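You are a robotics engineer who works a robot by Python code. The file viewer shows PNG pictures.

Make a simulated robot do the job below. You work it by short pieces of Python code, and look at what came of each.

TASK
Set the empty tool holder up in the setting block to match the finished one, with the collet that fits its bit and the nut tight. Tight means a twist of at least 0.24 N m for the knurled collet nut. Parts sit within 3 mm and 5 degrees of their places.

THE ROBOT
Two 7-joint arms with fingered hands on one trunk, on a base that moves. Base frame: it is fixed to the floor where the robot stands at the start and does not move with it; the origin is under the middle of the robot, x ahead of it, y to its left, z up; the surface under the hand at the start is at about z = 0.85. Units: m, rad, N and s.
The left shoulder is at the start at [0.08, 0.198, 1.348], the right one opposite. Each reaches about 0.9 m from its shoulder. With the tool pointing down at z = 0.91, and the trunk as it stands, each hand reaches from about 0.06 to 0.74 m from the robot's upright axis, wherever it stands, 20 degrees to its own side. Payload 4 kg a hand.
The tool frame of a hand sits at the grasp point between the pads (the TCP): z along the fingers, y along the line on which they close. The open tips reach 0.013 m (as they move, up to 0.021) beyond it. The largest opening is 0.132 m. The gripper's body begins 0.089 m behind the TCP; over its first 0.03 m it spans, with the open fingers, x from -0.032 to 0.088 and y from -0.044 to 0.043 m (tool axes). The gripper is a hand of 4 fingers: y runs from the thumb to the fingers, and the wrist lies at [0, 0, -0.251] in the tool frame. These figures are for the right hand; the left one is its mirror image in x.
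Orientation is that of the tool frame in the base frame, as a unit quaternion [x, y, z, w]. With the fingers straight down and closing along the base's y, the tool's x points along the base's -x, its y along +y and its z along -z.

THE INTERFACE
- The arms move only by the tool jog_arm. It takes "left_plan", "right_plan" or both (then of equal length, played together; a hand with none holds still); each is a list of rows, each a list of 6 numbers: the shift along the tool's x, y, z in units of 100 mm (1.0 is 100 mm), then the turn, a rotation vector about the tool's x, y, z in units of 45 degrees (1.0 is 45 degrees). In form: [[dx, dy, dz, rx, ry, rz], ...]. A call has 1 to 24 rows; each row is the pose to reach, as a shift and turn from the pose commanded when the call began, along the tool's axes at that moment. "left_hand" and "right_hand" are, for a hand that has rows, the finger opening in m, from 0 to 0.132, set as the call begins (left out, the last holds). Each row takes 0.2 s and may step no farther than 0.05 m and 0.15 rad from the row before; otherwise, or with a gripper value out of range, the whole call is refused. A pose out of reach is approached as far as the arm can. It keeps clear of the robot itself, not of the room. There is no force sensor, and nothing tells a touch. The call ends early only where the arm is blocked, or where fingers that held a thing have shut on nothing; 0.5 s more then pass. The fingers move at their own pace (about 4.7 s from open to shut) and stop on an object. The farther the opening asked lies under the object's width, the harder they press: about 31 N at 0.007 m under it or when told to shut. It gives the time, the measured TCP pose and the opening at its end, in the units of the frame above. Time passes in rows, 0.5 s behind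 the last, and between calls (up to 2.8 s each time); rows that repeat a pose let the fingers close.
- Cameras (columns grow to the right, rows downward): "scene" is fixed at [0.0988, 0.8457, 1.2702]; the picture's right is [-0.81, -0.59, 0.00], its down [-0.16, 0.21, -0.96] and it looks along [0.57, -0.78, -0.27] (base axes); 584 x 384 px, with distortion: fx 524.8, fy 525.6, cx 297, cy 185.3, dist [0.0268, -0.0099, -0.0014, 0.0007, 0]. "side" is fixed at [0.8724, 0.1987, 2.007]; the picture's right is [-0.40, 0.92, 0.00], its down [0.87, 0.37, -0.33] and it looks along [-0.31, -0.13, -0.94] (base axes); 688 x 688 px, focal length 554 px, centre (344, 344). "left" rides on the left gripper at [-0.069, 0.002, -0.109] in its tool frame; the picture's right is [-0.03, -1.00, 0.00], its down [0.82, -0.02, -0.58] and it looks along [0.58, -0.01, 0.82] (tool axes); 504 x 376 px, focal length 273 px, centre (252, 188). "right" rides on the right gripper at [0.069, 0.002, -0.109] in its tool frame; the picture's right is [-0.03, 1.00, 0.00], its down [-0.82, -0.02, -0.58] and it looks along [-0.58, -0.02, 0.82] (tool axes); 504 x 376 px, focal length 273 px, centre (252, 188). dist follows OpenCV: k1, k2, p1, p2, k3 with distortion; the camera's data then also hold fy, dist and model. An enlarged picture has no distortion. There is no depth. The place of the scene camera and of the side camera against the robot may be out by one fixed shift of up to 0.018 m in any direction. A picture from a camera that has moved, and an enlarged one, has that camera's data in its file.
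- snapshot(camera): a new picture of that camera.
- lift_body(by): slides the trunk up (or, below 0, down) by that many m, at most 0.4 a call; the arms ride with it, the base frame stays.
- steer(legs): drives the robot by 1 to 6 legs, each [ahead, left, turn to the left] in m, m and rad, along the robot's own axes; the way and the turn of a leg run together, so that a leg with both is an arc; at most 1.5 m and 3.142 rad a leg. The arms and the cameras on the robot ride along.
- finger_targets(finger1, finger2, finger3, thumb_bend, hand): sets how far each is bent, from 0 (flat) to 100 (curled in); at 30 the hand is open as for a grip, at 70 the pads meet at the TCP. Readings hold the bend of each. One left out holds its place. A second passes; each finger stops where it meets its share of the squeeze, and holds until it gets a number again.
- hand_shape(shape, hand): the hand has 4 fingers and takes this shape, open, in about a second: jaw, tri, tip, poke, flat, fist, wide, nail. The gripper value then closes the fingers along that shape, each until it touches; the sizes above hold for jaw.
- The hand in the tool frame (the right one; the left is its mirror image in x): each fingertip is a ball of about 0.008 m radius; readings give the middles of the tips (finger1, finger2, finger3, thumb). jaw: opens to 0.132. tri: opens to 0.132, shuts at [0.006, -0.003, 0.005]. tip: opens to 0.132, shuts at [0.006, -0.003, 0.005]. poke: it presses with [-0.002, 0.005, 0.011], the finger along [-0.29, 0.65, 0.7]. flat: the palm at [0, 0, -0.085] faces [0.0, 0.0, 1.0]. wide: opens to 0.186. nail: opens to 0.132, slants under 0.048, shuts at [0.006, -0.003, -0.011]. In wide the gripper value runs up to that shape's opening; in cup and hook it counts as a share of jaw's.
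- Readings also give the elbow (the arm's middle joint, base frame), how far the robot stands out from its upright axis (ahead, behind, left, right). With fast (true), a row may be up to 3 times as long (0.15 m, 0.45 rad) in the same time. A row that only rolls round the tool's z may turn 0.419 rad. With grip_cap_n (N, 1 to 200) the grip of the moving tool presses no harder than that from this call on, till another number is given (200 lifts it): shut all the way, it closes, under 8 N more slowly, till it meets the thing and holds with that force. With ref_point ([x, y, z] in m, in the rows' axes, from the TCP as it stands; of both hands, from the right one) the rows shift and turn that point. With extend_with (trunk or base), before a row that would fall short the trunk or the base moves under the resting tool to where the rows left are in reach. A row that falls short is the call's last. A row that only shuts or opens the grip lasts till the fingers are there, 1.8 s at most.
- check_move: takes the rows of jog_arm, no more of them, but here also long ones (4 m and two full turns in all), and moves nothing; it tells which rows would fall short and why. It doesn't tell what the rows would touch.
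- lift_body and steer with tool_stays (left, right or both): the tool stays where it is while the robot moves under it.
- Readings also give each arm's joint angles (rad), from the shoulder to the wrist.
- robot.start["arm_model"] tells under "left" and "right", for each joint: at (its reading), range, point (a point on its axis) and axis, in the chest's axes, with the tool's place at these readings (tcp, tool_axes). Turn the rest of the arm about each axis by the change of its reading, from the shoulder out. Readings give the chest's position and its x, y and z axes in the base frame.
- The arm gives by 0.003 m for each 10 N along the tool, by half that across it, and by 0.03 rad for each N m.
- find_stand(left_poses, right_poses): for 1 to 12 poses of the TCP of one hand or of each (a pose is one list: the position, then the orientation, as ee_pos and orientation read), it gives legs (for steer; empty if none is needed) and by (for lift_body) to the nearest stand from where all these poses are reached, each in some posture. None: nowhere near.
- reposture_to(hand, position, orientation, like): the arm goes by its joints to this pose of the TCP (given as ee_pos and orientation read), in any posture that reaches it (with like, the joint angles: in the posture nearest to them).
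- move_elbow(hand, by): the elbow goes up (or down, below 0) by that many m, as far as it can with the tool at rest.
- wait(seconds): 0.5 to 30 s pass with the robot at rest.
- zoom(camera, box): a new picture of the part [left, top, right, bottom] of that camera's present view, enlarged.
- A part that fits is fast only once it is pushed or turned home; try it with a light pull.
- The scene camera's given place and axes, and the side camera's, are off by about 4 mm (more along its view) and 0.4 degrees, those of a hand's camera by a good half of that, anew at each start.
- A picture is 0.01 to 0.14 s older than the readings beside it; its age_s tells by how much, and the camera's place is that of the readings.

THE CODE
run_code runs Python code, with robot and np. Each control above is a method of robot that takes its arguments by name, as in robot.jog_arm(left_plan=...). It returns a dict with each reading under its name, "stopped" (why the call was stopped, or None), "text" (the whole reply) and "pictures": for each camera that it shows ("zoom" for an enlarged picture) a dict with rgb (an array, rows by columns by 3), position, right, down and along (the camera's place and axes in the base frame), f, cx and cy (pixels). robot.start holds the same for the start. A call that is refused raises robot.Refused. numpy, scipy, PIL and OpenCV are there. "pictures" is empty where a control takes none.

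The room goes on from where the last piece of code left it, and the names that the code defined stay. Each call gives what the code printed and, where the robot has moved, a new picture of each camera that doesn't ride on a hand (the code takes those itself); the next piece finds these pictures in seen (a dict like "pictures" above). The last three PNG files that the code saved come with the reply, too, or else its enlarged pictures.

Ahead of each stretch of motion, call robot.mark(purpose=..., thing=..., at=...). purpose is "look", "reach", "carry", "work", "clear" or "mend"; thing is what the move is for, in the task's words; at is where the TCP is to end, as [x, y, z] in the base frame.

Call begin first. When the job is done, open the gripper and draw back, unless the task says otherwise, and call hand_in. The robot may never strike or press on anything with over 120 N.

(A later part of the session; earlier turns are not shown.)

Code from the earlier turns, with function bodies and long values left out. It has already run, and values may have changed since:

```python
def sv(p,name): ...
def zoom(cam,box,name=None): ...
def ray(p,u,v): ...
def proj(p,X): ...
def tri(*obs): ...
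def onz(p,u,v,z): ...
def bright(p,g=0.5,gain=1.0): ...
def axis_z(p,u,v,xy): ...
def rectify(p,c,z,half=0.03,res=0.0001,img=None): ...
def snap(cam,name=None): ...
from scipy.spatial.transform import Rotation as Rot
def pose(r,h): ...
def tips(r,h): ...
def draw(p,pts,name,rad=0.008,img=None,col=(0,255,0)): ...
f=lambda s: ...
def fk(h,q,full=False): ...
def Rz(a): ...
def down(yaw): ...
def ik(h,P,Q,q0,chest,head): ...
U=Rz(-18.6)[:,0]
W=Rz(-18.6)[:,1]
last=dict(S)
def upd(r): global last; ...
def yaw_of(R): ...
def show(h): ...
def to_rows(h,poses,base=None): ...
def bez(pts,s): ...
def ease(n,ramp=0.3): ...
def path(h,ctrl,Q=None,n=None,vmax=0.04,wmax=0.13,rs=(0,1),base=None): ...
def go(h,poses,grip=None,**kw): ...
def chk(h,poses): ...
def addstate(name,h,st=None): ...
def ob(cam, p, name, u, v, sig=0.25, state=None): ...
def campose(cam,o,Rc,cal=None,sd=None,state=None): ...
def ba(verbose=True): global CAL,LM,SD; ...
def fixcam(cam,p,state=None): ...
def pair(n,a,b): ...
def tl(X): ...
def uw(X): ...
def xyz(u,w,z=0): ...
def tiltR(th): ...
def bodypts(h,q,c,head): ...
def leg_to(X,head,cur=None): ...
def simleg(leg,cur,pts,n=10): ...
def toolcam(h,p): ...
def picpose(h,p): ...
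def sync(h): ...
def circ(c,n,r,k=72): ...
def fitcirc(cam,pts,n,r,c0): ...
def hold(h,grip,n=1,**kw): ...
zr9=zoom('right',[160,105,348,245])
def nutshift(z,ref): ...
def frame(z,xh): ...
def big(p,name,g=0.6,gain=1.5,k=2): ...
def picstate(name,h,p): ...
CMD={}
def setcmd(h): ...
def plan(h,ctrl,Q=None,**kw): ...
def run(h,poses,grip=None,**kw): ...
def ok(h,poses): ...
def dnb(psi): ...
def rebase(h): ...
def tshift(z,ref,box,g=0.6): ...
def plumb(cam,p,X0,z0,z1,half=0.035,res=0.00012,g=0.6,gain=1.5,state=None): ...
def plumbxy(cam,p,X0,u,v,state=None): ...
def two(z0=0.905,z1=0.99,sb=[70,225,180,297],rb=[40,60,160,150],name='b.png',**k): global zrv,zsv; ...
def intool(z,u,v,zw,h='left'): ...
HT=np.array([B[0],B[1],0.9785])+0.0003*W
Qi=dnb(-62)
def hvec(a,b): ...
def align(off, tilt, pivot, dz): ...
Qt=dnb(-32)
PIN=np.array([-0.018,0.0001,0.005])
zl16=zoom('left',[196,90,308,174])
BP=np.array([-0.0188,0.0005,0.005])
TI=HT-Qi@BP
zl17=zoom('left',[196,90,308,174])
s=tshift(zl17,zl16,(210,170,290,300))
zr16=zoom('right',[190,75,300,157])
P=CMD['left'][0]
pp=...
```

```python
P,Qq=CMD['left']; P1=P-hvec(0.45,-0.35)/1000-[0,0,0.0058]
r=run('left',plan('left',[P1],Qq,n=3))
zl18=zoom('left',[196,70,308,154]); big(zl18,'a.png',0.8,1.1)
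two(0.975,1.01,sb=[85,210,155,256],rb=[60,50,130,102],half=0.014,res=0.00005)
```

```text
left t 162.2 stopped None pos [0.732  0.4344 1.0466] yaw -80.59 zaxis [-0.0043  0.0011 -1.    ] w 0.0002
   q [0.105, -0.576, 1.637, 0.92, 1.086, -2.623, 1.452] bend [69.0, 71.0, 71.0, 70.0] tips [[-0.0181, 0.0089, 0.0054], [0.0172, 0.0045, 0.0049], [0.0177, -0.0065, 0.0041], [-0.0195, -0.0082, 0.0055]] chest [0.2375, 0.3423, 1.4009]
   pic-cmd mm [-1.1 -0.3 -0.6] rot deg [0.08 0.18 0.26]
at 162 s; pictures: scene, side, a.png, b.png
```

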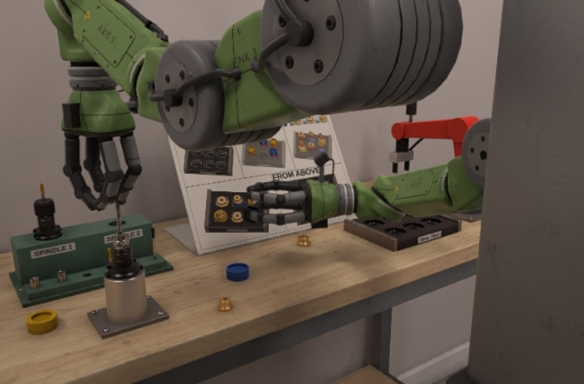

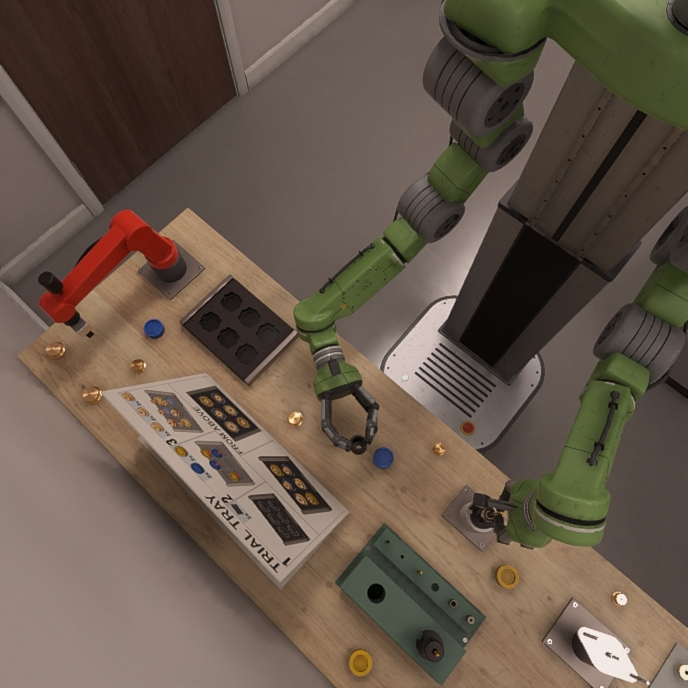

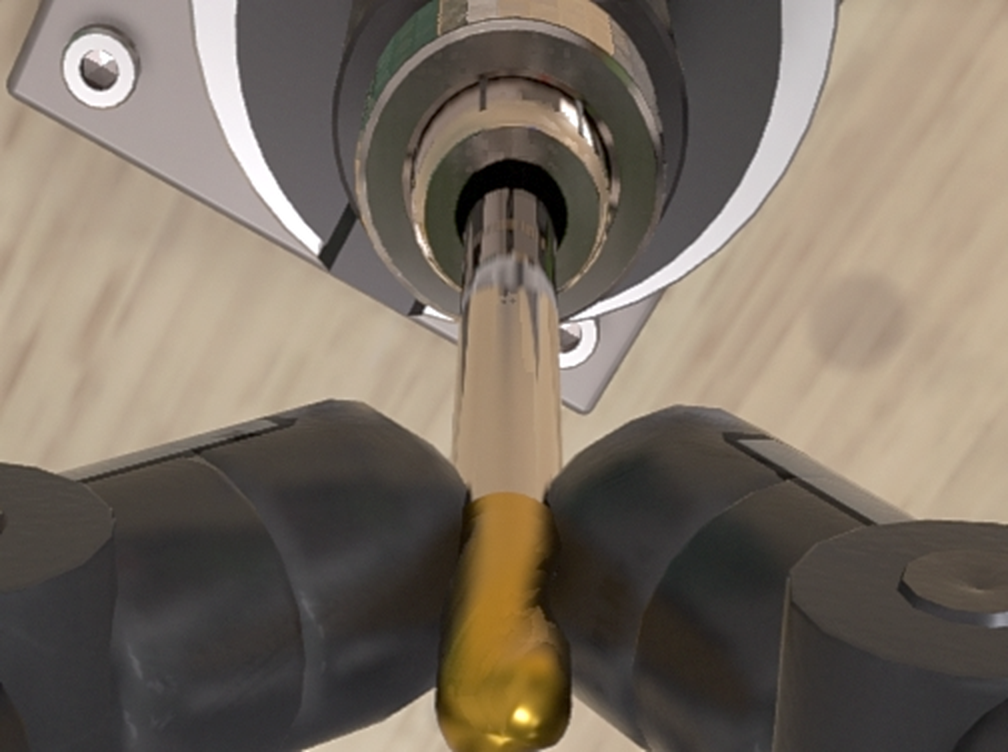

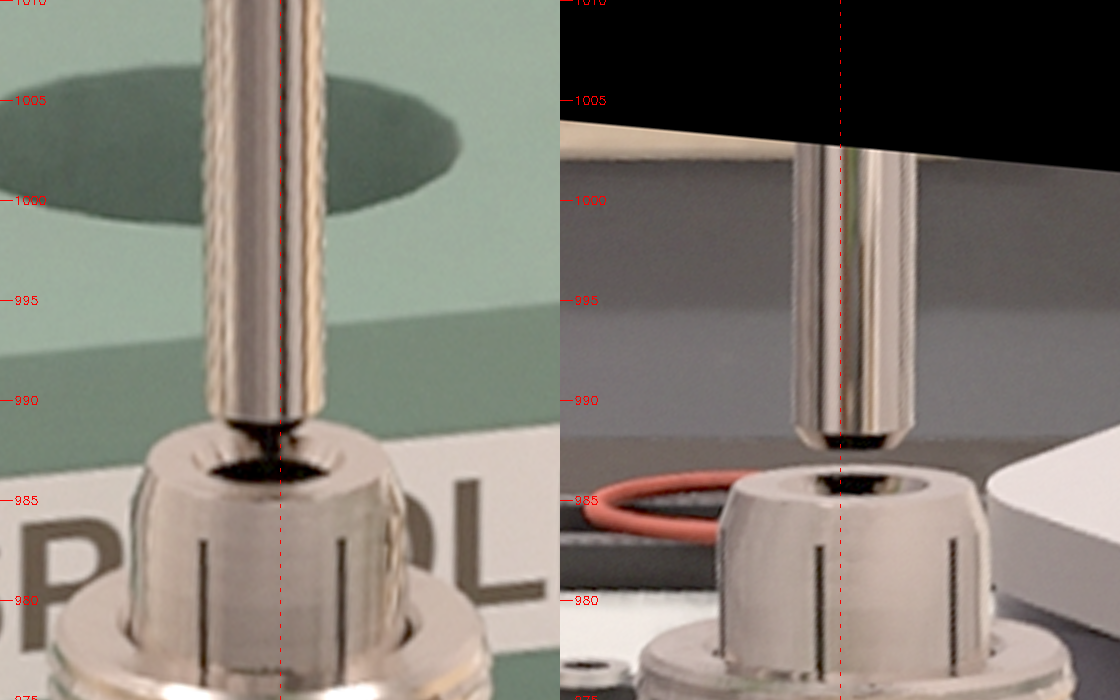

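```python
ref=zoom('left',[196,90,308,174])
P,Qq=CMD['left']; P=P-hvec(-0.1,0)/1000
r=run('left',plan('left',[P-[0,0,0.009]],Qq,n=5))
s=tshift(zoom('left',[196,90,308,174]),ref,(215,200,290,300)); print(s)
if not r['stopped'] and abs(s[0])<7 and abs(s[1])<8:
    r=run('left',plan('left',[P-[0,0,0.043]],Qq,n=10))
    print(tshift(zoom('left',[196,90,308,174]),ref,(215,200,290,300)))
zl18=zoom('left',[196,90,308,174]); big(zl18,'a.png',0.8,1.1)
two(0.965,1.035,sb=[70,188,170,254],rb=[40,15,160,105],half=0.025,res=0.0001)
```

```text
left t 163.7 stopped None pos [0.7327 0.4345 1.0379] yaw -80.59 zaxis [-0.0043  0.0011 -1.    ] w 0.0002
   q [0.103, -0.555, 1.573, 0.97, 1.098, -2.637, 1.464] bend [69.0, 71.0, 71.0, 70.0] tips [[-0.0181, 0.0089, 0.0054], [0.0172, 0.0045, 0.0049], [0.0177, -0.0065, 0.0041], [-0.0195, -0.0082, 0.0055]] chest [0.2375, 0.3426, 1.3996]
   pic-cmd mm [ 0.4  1.4 -1.4] rot deg [0.08 0.11 0.24]
(0, 0, 1.0)
left t 166.2 stopped None pos [0.7316 0.4323 1.0061] yaw -80.59 zaxis [-0.0013 -0.0015 -1.    ] w 0.0001
   q [0.103, -0.532, 1.442, 1.035, 1.012, -2.531, 1.381] bend [69.0, 71.0, 71.0, 70.0] tips [[-0.0181, 0.0089, 0.0054], [0.0172, 0.0045, 0.0049], [0.0177, -0.0065, 0.0041], [-0.0195, -0.0082, 0.0055]] chest [0.237, 0.3419, 1.3993]
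   pic-cmd mm [0.2 0.  0.8] rot deg [-0.07  0.04  0.3 ]
(0, 1, 0.99)
at 166 s; pictures: scene, side, a.png, b.png
```

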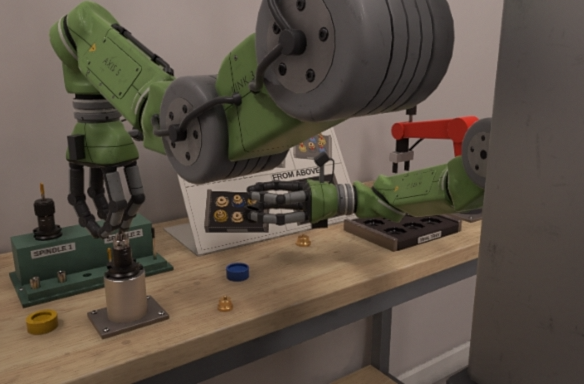

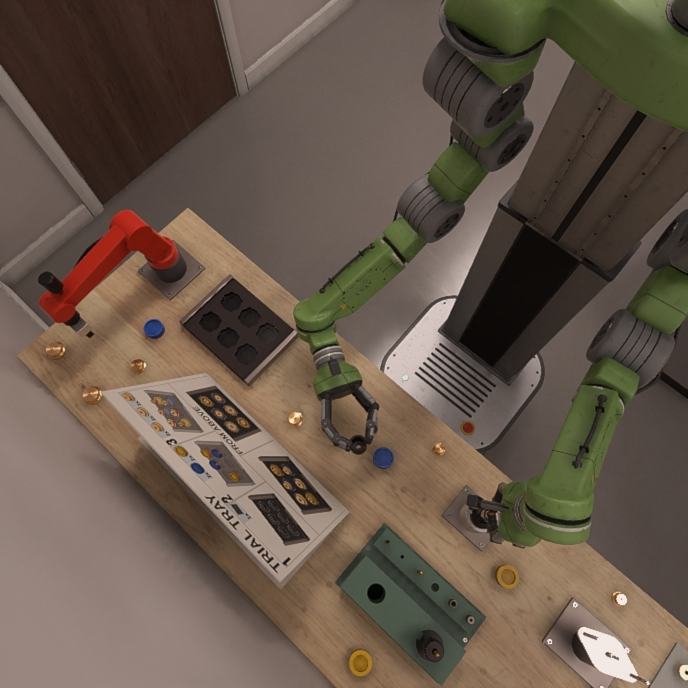

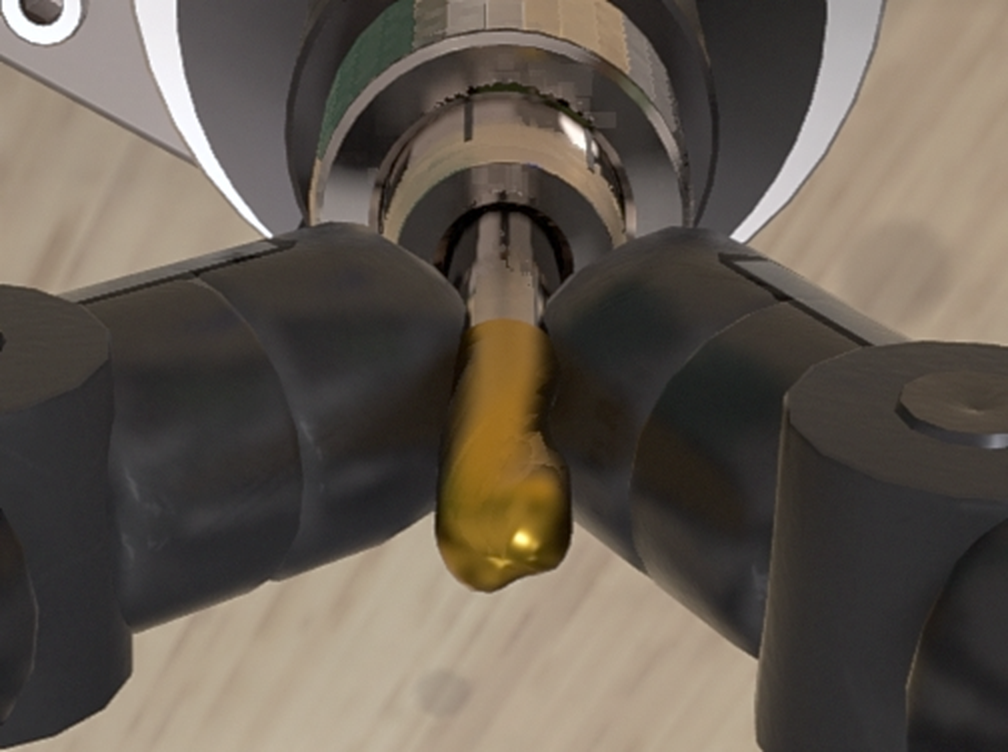

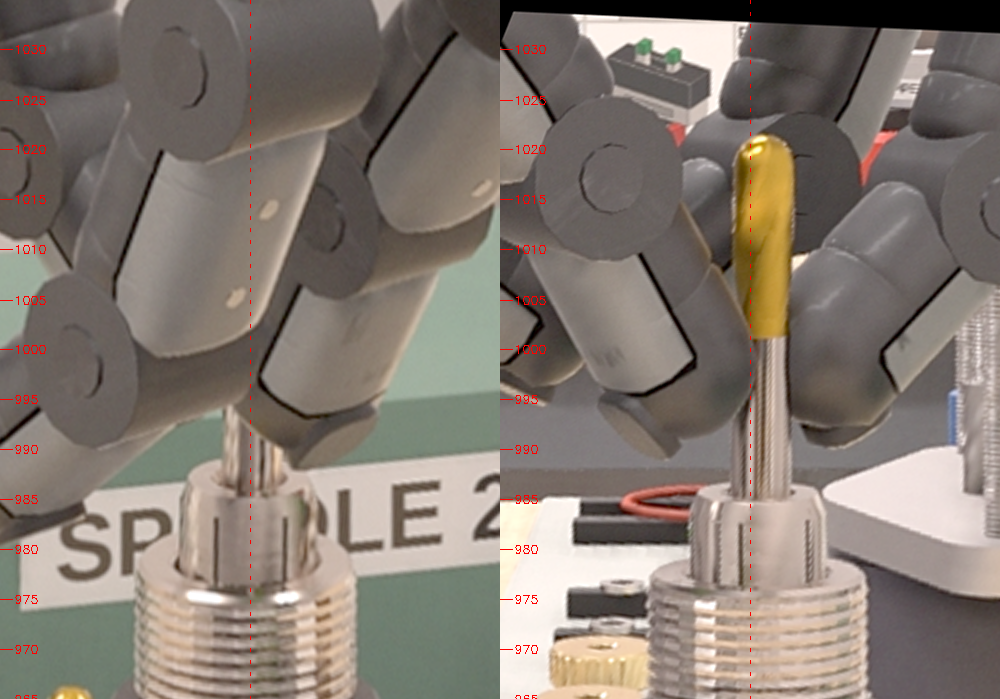

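```python
P,Qq=CMD['left']
robot.mark(purpose='clear',thing='bit',at=[float(v) for v in P])
r=run('left',[(P,Qq)]*3,grip=0.03)
two(0.965,1.035,sb=[70,188,170,254],rb=[40,15,160,105],half=0.025,res=0.0001)
zrn=zoom('right',[196,150,320,243]); big(zrn,'a.png',0.5,1.8); print(nutshift(zoom('right',[160,105,348,245]),zr9))
def azb(a,el=0): a=np.radians(a);el=np.radians(el); return (U*np.cos(a)+W*np.sin(a))*np.cos(el)+np.array([0,0,np.sin(el)])
ch=np.array(last['chest position']); hd=np.degrees(last['robot x, y, heading'][2])
for az in (55,62):
  for uu in (0.615,0.64):
    Rh=frame(azb(az,17),[0,0,-1]); Th=xyz(uu,0.50,1.025)-Rh@np.array([-0.018,0,0.005])
    g=np.array(last['right_joint angles']); g[6]=2.8
    x,e1,e2=ik('right',Th,Rh,g,ch,hd); print(az,uu,x.round(2),round(e1,1),round(e2,1),[uw(p).round(3) for p in bodypts('right',x,ch,hd)[2][3:6]])
```

```text
left t 167.9 stopped None pos [0.7323 0.4332 1.0052] yaw -80.59 zaxis [-0.0043  0.0011 -1.    ] w 0.0284
   q [0.101, -0.532, 1.44, 1.035, 1.011, -2.531, 1.379] bend [61.0, 61.0, 61.0, 61.0] tips [[-0.0174, 0.0226, 0.0059], [0.0171, 0.0233, 0.0042], [0.0175, -0.0228, 0.0057], [-0.0186, -0.0228, 0.0062]] chest [0.2374, 0.3419, 1.3993]
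   pic-cmd mm [-0.9  0.2  0.2] rot deg [0.1  0.09 0.27]
(-1, 1, 0.93)
55 0.615 [-0.33 -0.35  0.77  0.68  2.72 -1.14  2.55] 0.0 0.0 [array([0.237, 0.217, 1.103]), array([0.303, 0.241, 1.027]), array([0.477, 0.304, 0.933])]
55 0.64 [-0.31 -0.25  0.72  0.62  2.7  -1.16  2.58] 0.0 0.0 [array([0.26 , 0.224, 1.104]), array([0.327, 0.246, 1.027]), array([0.502, 0.304, 0.933])]
62 0.615 [-0.26 -0.27  0.74  0.63  2.61 -1.3   2.74] 0.0 0.0 [array([0.257, 0.219, 1.104]), array([0.324, 0.238, 1.027]), array([0.502, 0.288, 0.933])]
62 0.64 [-0.24 -0.16  0.68  0.57  2.61 -1.32  2.75] 0.0 0.0 [array([0.282, 0.225, 1.106]), array([0.349, 0.242, 1.029]), array([0.527, 0.288, 0.933])]
at 168 s; pictures: scene, side, b.png, a.png
```

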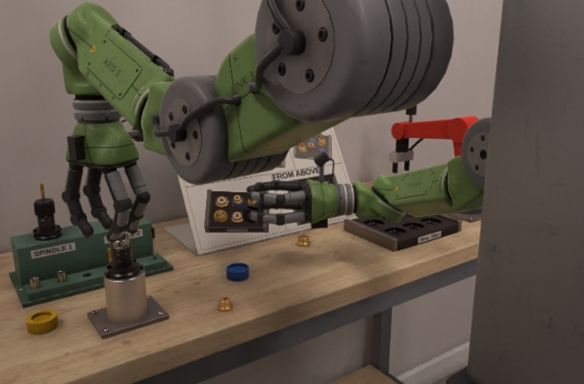

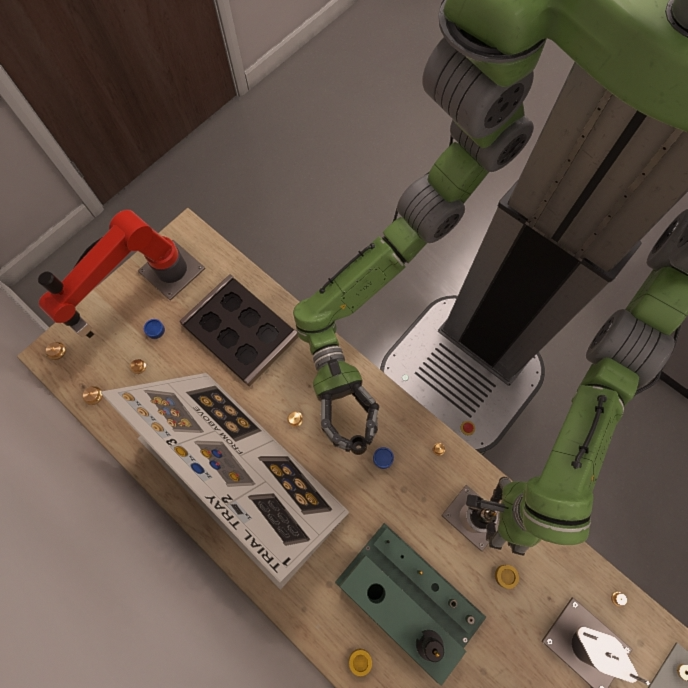

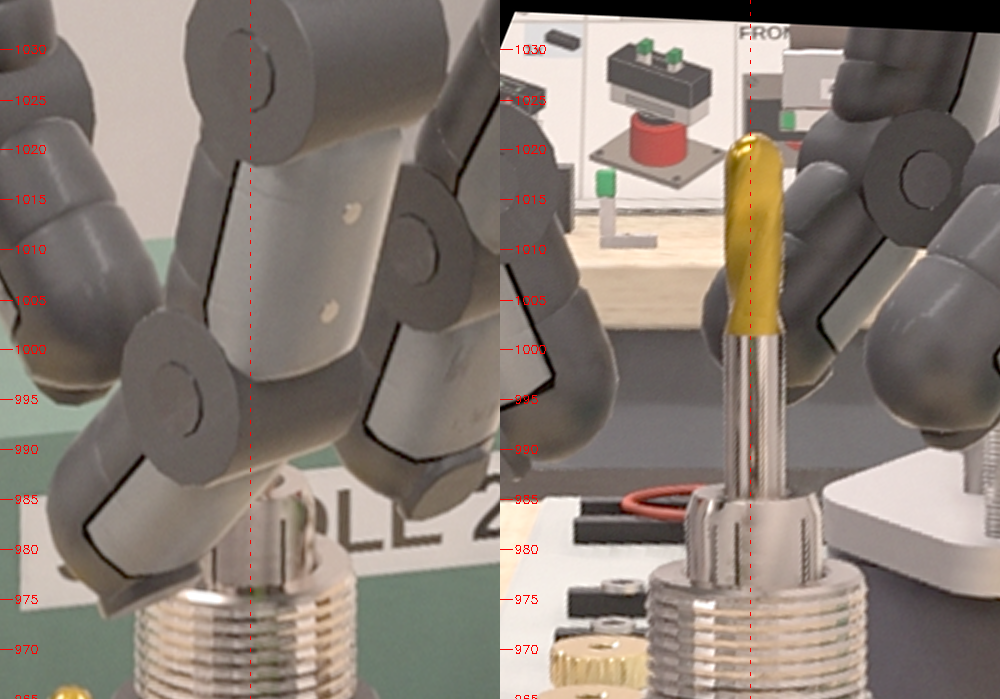

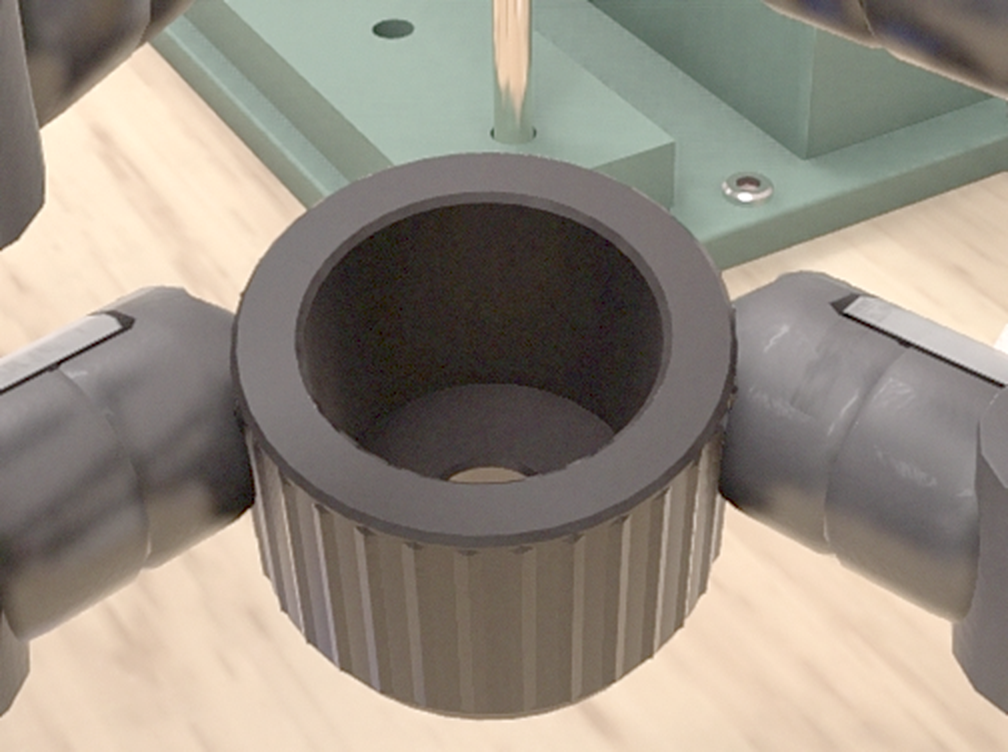

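```python
setcmd('right'); P0,R0=CMD['right']
NH=xyz(0.615,0.50,1.025)
Rh=frame(azb(60,17),[0,0,-1]); Th=NH-Rh@np.array([-0.018,0,0.005])
q0=np.array(last['right_joint angles']); g=q0.copy(); g[6]=2.8
x,e1,e2=ik('right',Th,Rh,g,ch,hd)
Pm,Qm,_=bodypts('right',(q0+x)/2,ch,hd); sgn=np.sign(Rot.from_matrix(R0.T@Qm).as_rotvec()[2]); print(sgn,uw(Qm[:,0]))
Rsw=Rh@Rz(-180*sgn); rv=Rot.from_matrix(Rsw@R0.T).as_rotvec()
PR=[]
for e in ease(24,0.1):
    Qq=Rot.from_rotvec(rv*e).as_matrix()@R0@Rz(180*sgn*e); PR.append((bez([P0,P0*0.6+Th*0.4+[0,0,0.015],Th],e),Qq))
Ql=dnb(-68); PIN=np.array([-0.0183,0.0,0.005])
TLh=NH-Ql@PIN; TLh[2]=1.063
P=CMD['left'][0]
PL=plan('left',[P+[0,0,0.05],P+[0,0,0.06],P+[0,0,0.06],P*0.5+TLh*0.5+[0,0,0.032],TLh],Ql,n=24,rs=(0.3,1))
print([uw(p).round(3) for p,_ in PL[::2]])
rowsR=to_rows('right',PR,CMD['right']); rowsL=to_rows('left',PL,CMD['left']); print(np.round(rowsR[-3:],2))
c=robot.check_move(left_plan=rowsL,right_plan=rowsR); print(c['text'])
```

```text
1.0 [ 0.8756 -0.4821  0.0307]
[array([0.556, 0.644, 1.005]), array([0.556, 0.644, 1.011]), array([0.556, 0.644, 1.023]), array([0.556, 0.643, 1.042]), array([0.56 , 0.633, 1.06 ]), array([0.569, 0.613, 1.063]), array([0.577, 0.593, 1.064]), array([0.585, 0.572, 1.064]), array([0.594, 0.552, 1.064]), array([0.601, 0.535, 1.064]), array([0.606, 0.523, 1.063]), array([0.608, 0.518, 1.063])]
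[[ 0.31 -0.66  1.09  0.55  0.06  3.81]
 [ 0.31 -0.68  1.13  0.58  0.03  3.92]
 [ 0.31 -0.69  1.14 -0.59 -0.03 -3.96]]
right hand would fall short: row 24 (row 24: joint 7 at its end (1 is at the shoulder); short by 0.0 m and 0.541 rad; another posture of the arm reaches the last pose; with extend_with the robot looks for a place from which the rows are in reach)
left fingertips at the last pose, as now bent (base frame): [[0.765, 0.28, 1.057], [0.763, 0.316, 1.058], [0.717, 0.313, 1.057], [0.719, 0.276, 1.057]]
right fingertips at the last pose, as now bent (base frame): [[0.736, 0.298, 0.99], [0.728, 0.291, 1.024], [0.755, 0.261, 1.024], [0.764, 0.269, 0.989]]
at 168 s; pictures: scene, side
```

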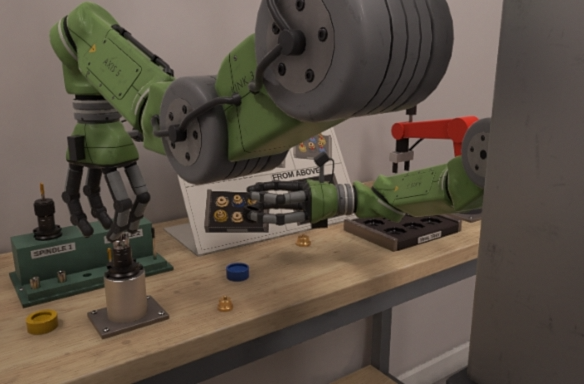

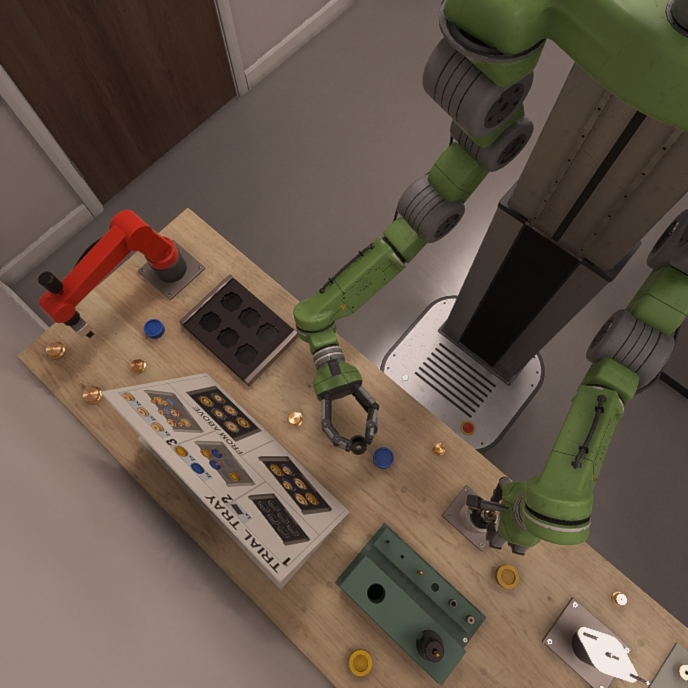

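```python
def to_rows(h,poses,base=None):
    p0,R0=pose(last,h) if base is None else base; out=[]; prev=np.zeros(3)
    for P,Q in poses:
        v=Rot.from_matrix(R0.T@Q).as_rotvec(); n=np.linalg.norm(v)
        if n>1e-9: v=min([v*(n+2*np.pi*k)/n for k in (-1,0,1)],key=lambda c:np.linalg.norm(c-prev))
        prev=v; out.append([float(a) for a in np.r_[R0.T@(np.array(P)-p0)/0.1, v/(np.pi/4)]])
    return out
def run2(PL,PR,gl=None,gr=None,**kw):
    a=dict(left_plan=to_rows('left',PL,CMD['left']),right_plan=to_rows('right',PR,CMD['right']))
    if gl is not None: a['left_hand']=gl
    if gr is not None: a['right_hand']=gr
    r=upd(robot.jog_arm(**a,**kw)); show('left'); show('right')
    for h,pp in (('left',PL),('right',PR)):
        if r['stopped']: setcmd(h)
        else: CMD[h]=(np.array(pp[-1][0],float),pp[-1][1])
    return r
c=robot.check_move(left_plan=to_rows('left',PL,CMD['left']),right_plan=to_rows('right',PR,CMD['right'])); print(c['text'])
if 'every row' in c['text']:
    robot.mark(purpose='mend',thing='knurled collet nut',at=[float(v) for v in TLh-[0,0,0.028]])
    r=run2(PL,PR,gl=0.044,gr=0.021,grip_cap_n=14)
    zl20=zoom('left',[160,60,348,200]); big(zl20,'a.png',0.6,1.5)
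    zs20=zoom('scene',[100,140,260,245]); big(zs20,'b.png')
    zr20=zoom('right',[160,105,348,245]); big(zr20,'c.png'); print(nutshift(zr20,zr9))
```

```text
every row is in reach
left fingertips at the last pose, as now bent (base frame): [[0.765, 0.28, 1.057], [0.763, 0.316, 1.058], [0.717, 0.313, 1.057], [0.719, 0.276, 1.057]]
right fingertips at the last pose, as now bent (base frame): [[0.736, 0.298, 0.99], [0.728, 0.291, 1.024], [0.755, 0.261, 1.024], [0.764, 0.269, 0.989]]
left t 173.2 stopped None pos [0.7403 0.2961 1.0619] yaw -86.19 zaxis [-0.0043  0.0013 -1.    ] w 0.0424
   q [-0.216, -0.243, 1.499, 0.742, 1.117, -2.663, 1.705] bend [57.0, 57.0, 57.0, 57.0] tips [[-0.0184, 0.0299, 0.0057], [0.0178, 0.0306, 0.0053], [0.0179, -0.0296, 0.0062], [-0.019, -0.0302, 0.0059]] chest [0.2378, 0.3423, 1.4025]
right t 173.2 stopped None pos [0.7422 0.2775 1.0053] yaw -137.64 zaxis [0.7171 0.6343 0.2889] w 0.0218
   q [-0.262, -0.347, 1.016, 0.304, 2.712, -1.363, 2.639] bend [64.0, 62.0, 62.0, 63.0] tips [[0.0184, 0.018, 0.0052], [-0.018, 0.021, 0.0061], [-0.0178, -0.0206, 0.006], [0.0188, -0.0172, 0.0049]] chest [0.2378, 0.3423, 1.4025]
(31, 18, 0.62)
at 173 s; pictures: scene, side, a.png, b.png, c.png
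```

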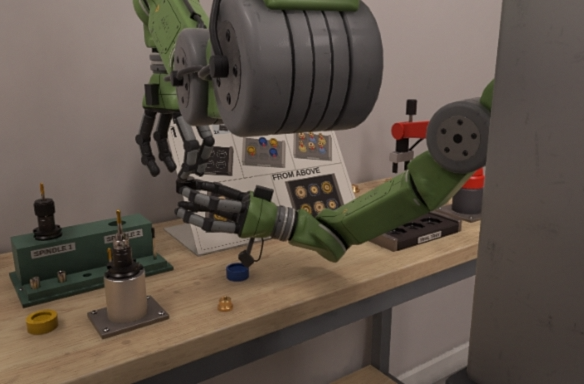

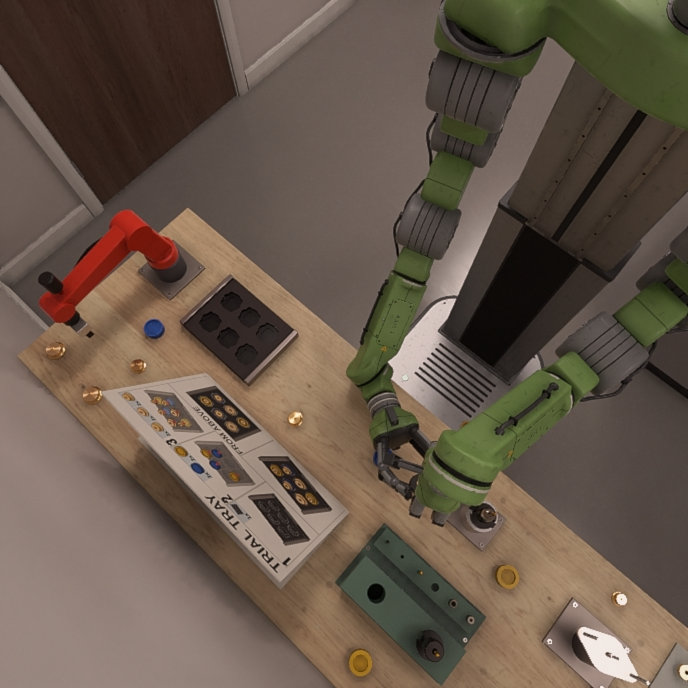

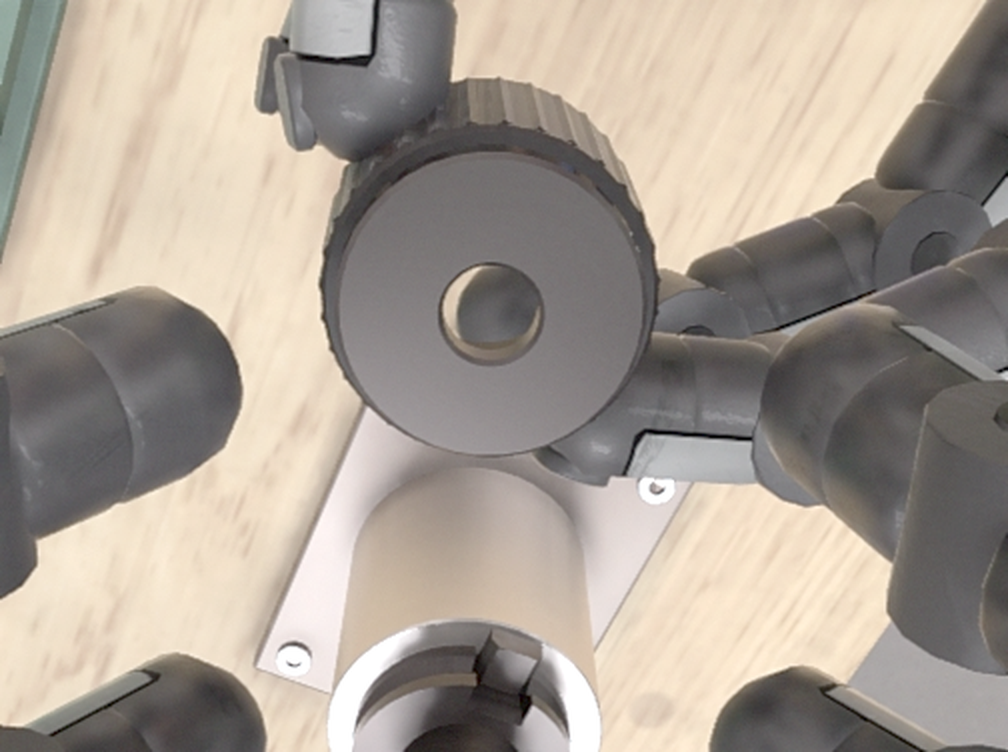

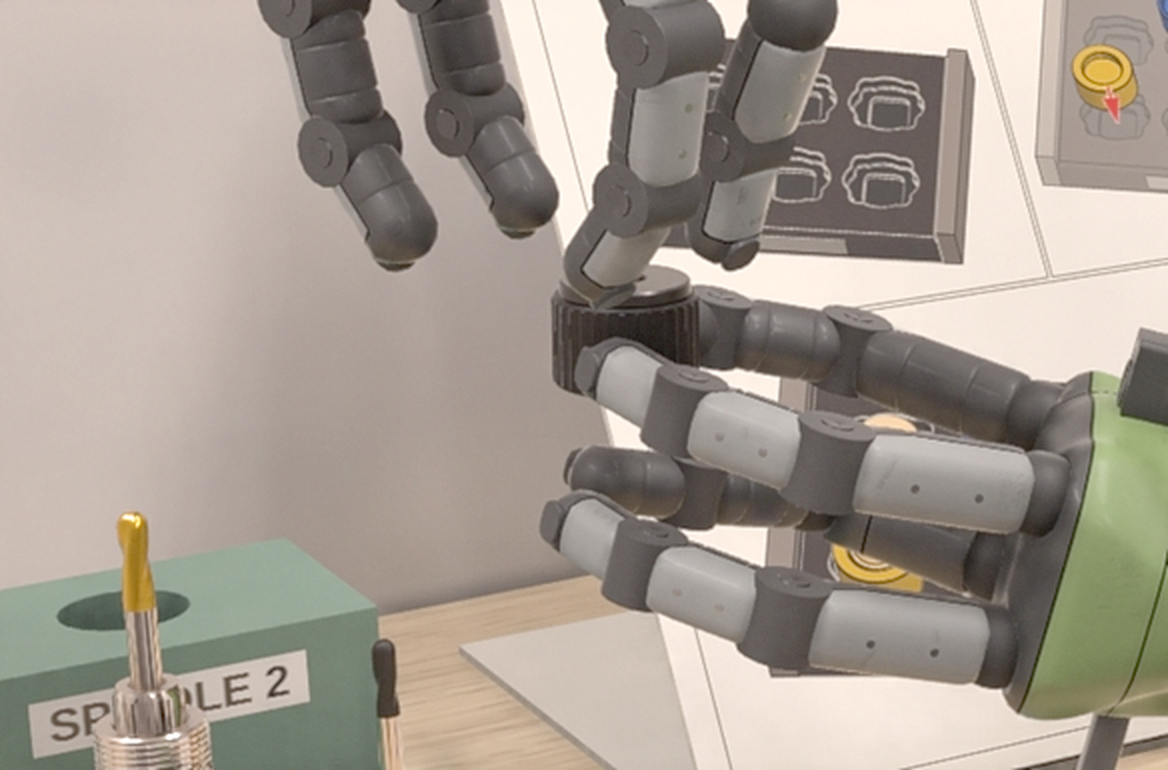

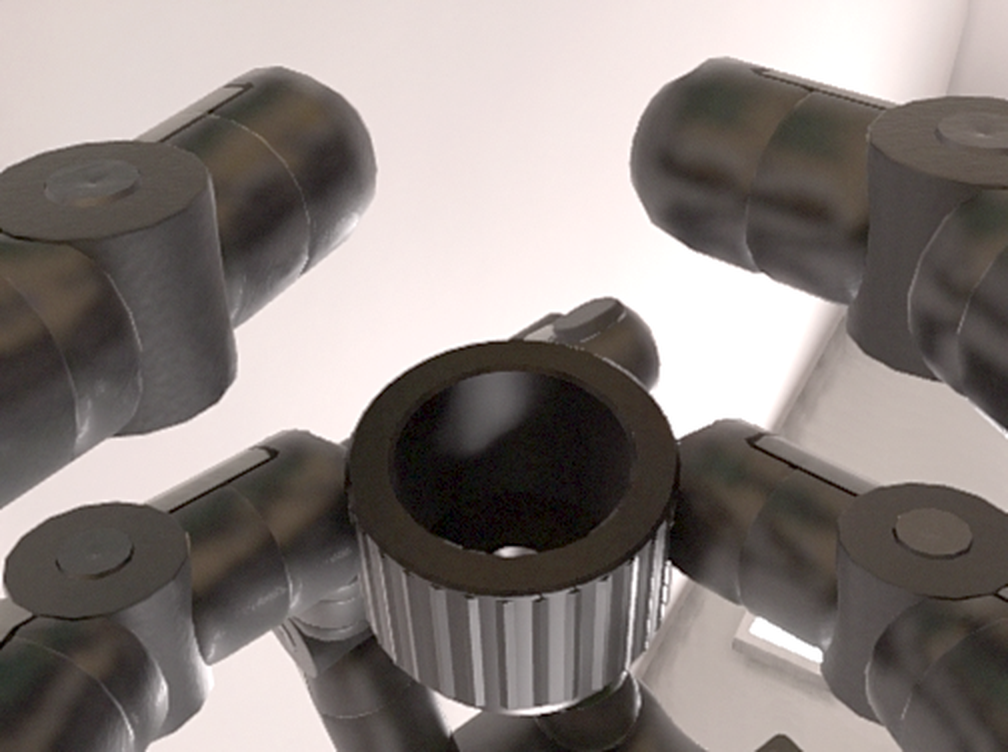

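```python
X,e=tri((fixcam('left',zl20),492/2,314/2),(fixcam('scene',zs20),627/2,282/2)); print(X,uw(X),e)
Xt,Xw=intool(zl20,492/2,314/2,X[2]); print(Xt)
A=toolcam('left',zl20)
c1,e1=fitcirc(A,np.array([(321,290),(335,215),(400,148),(495,124),(590,158),(645,228),(659,300),(635,372),(345,372)])/2,[0,0,1],0.0156,Xt); print('knurl top',c1,e1)
Xb=onz(A,498/2,79/2,c1[2]+0.0195); print('bottom near edge',Xb,'tilt about y',np.degrees((Xb[0]+0.0156-c1[0])/0.0195))
d=Ql@(Xt+[0,0,0.0095]-np.array([-0.0182,0.0003,0.005])); print(d)
P=CMD['left'][0]
r=run('left',plan('left',[P+d*[1,1,0.3],P+d],Ql,n=7),grip=0.040)
zl21=zoom('left',[160,70,348,210]); big(zl21,'a.png',0.6,1.5)
zs21=zoom('scene',[130,140,240,212]); big(zs21,'b.png')
zr21=zoom('right',[160,125,348,265]); big(zr21,'c.png')
```

```text
[0.7423 0.2781 1.0407] [0.6149 0.5003 1.0407] [array([-0.6, -0.6, -0.2]), array([0.6, 0.6, 0.2])]
[-0.0194  0.0008  0.0205]
knurl top [-0.0207  0.0011  0.0209] [-0.09  0.2   0.02 -0.01 -0.11 -0.1   0.13  0.04 -0.1 ]
bottom near edge [-0.0356  0.0006  0.0404] tilt about y 2.012176759542548
[ 0.0006 -0.0012 -0.025 ]
left t 175.1 stopped None pos [0.7411 0.2953 1.0381] yaw -86.19 zaxis [-0.0043  0.0013 -1.    ] w 0.0385
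   q [-0.218, -0.234, 1.401, 0.798, 1.052, -2.585, 1.642] bend [58.0, 58.0, 58.0, 58.0] tips [[-0.0182, 0.0277, 0.0049], [0.0177, 0.028, 0.0047], [0.0184, -0.0283, 0.0053], [-0.0186, -0.0279, 0.0049]] chest [0.2377, 0.3424, 1.4025]
   pic-cmd mm [-0.4  0.6 -1.3] rot deg [0.23 0.13 0.55]
at 175 s; pictures: scene, side, a.png, b.png, c.png
```

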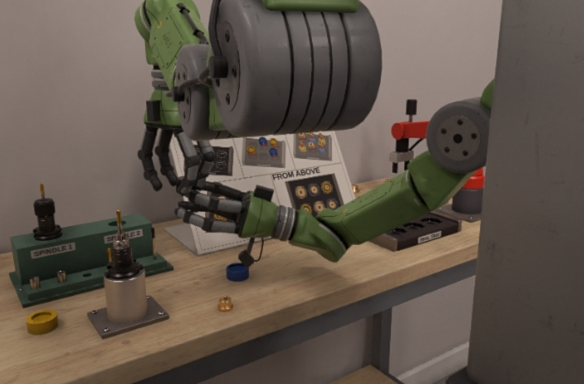

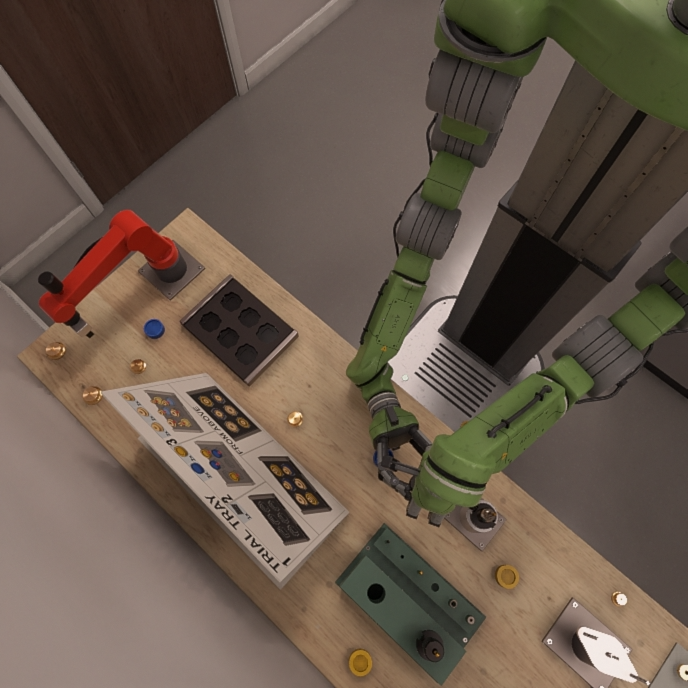

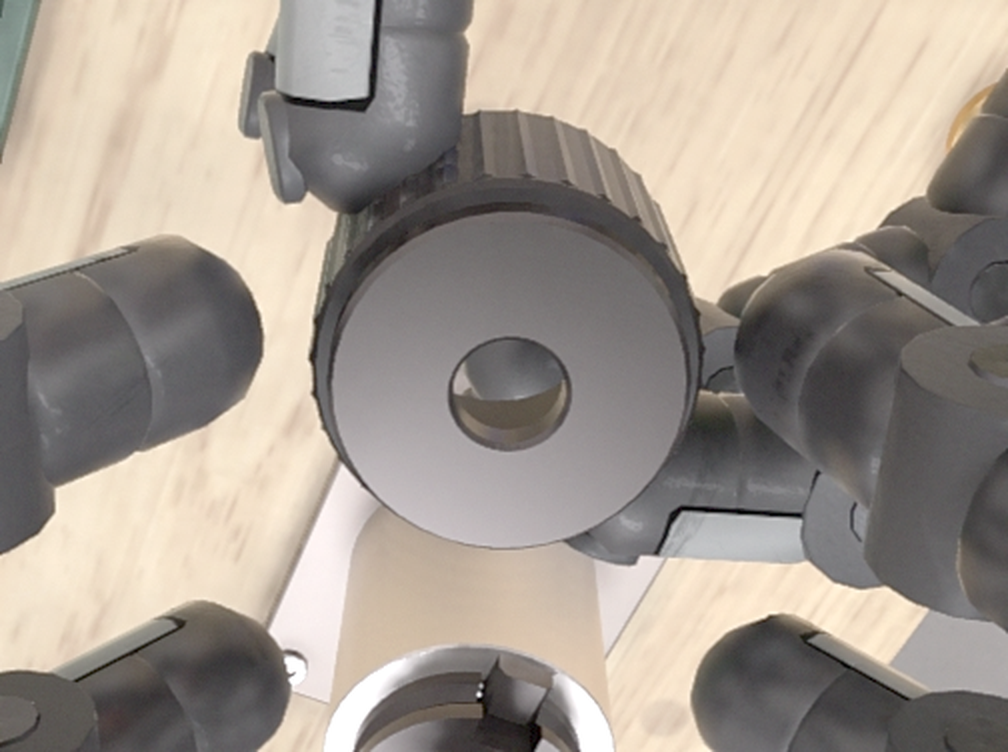

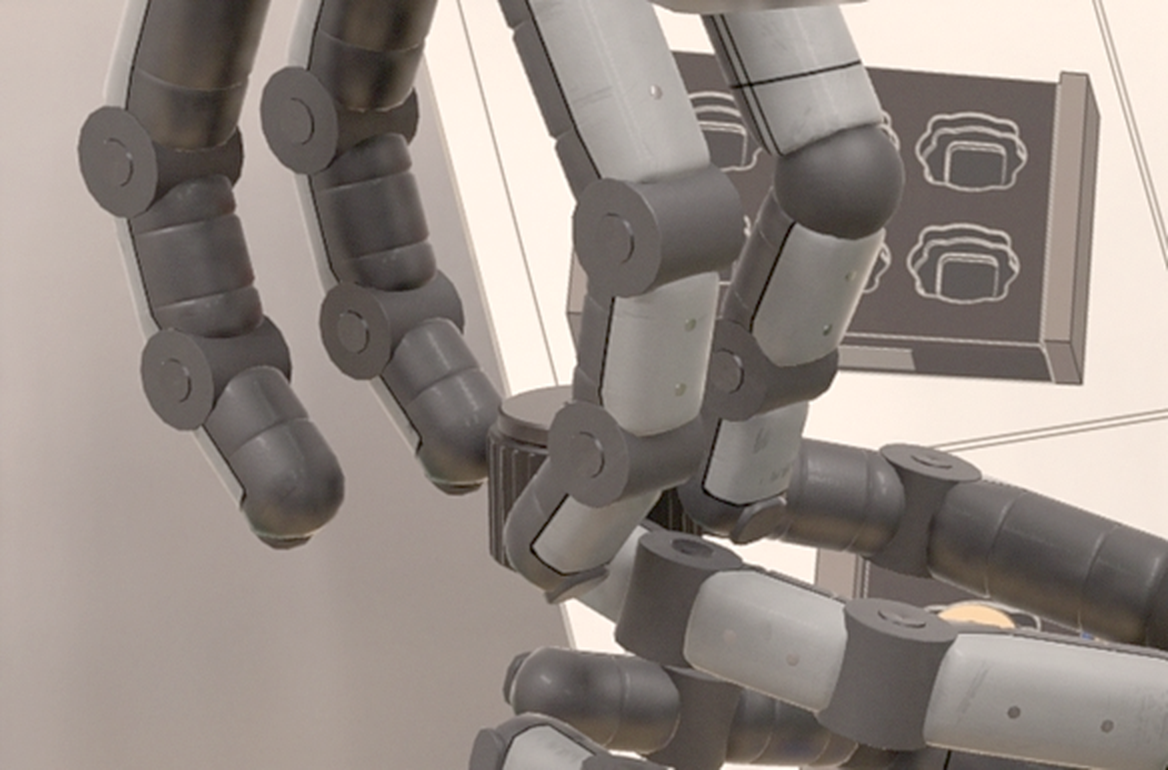

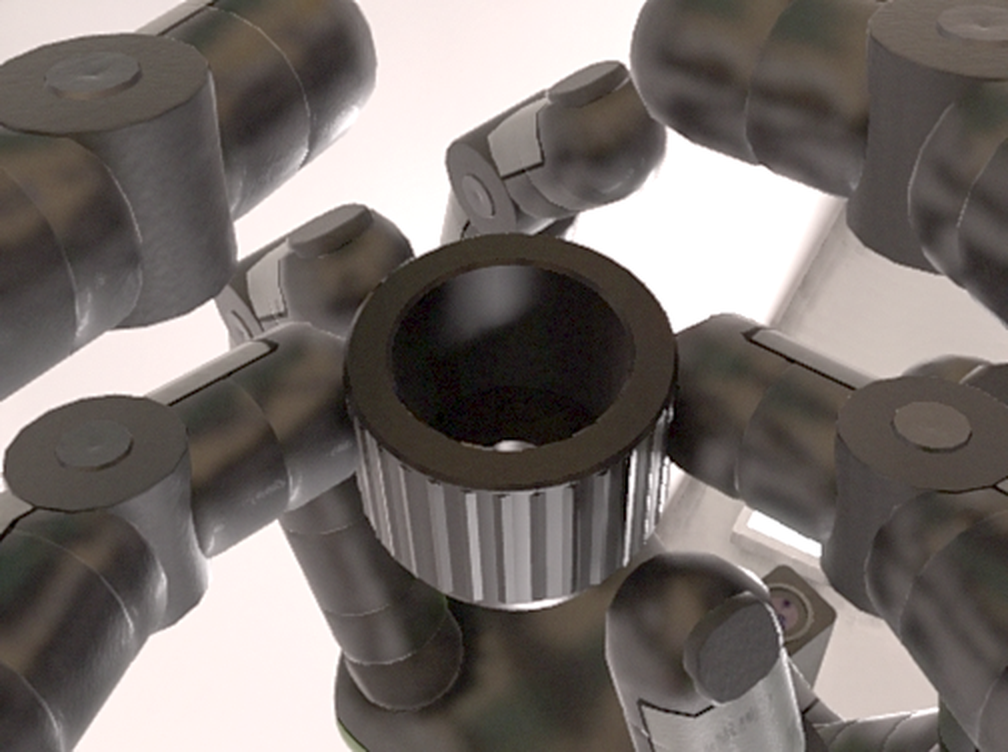

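```python
P=CMD['left'][0]+Ql@np.array([0,-0.0005,0.0005])
r=run('left',[(P,Ql)]*5,grip=0.012,grip_cap_n=18)
zl22=zoom('left',[160,70,348,210]); big(zl22,'a.png',0.6,1.5)
zs21=zoom('scene',[130,140,240,212]); big(zs21,'b.png')
zr21=zoom('right',[160,125,348,265]); big(zr21,'c.png'); show('right')
```

```text
left t 177.2 stopped None pos [0.7408 0.2961 1.0357] yaw -86.11 zaxis [-0.0043  0.0013 -1.    ] w 0.0216
   q [-0.22, -0.234, 1.4, 0.799, 1.051, -2.583, 1.642] bend [62.0, 72.0, 72.0, 62.0] tips [[-0.0178, 0.0199, 0.0047], [0.0177, 0.0049, -0.0001], [0.0178, -0.0057, -0.0003], [-0.0187, -0.0194, 0.0048]] chest [0.2378, 0.3424, 1.4025]
   pic-cmd mm [ 0.   0.9 -1.9] rot deg [0.26 0.13 0.56]
right t 177.2 stopped None pos [0.7425 0.2774 1.0054] yaw -137.64 zaxis [0.7171 0.6343 0.2889] w 0.0219
   q [-0.262, -0.347, 1.018, 0.304, 2.71, -1.36, 2.637] bend [64.0, 63.0, 63.0, 63.0] tips [[0.0184, 0.018, 0.0052], [-0.0179, 0.0205, 0.0042], [-0.0175, -0.02, 0.0046], [0.0188, -0.0172, 0.0049]] chest [0.2378, 0.3424, 1.4025]
at 177 s; pictures: scene, side, a.png, b.png, c.png
```

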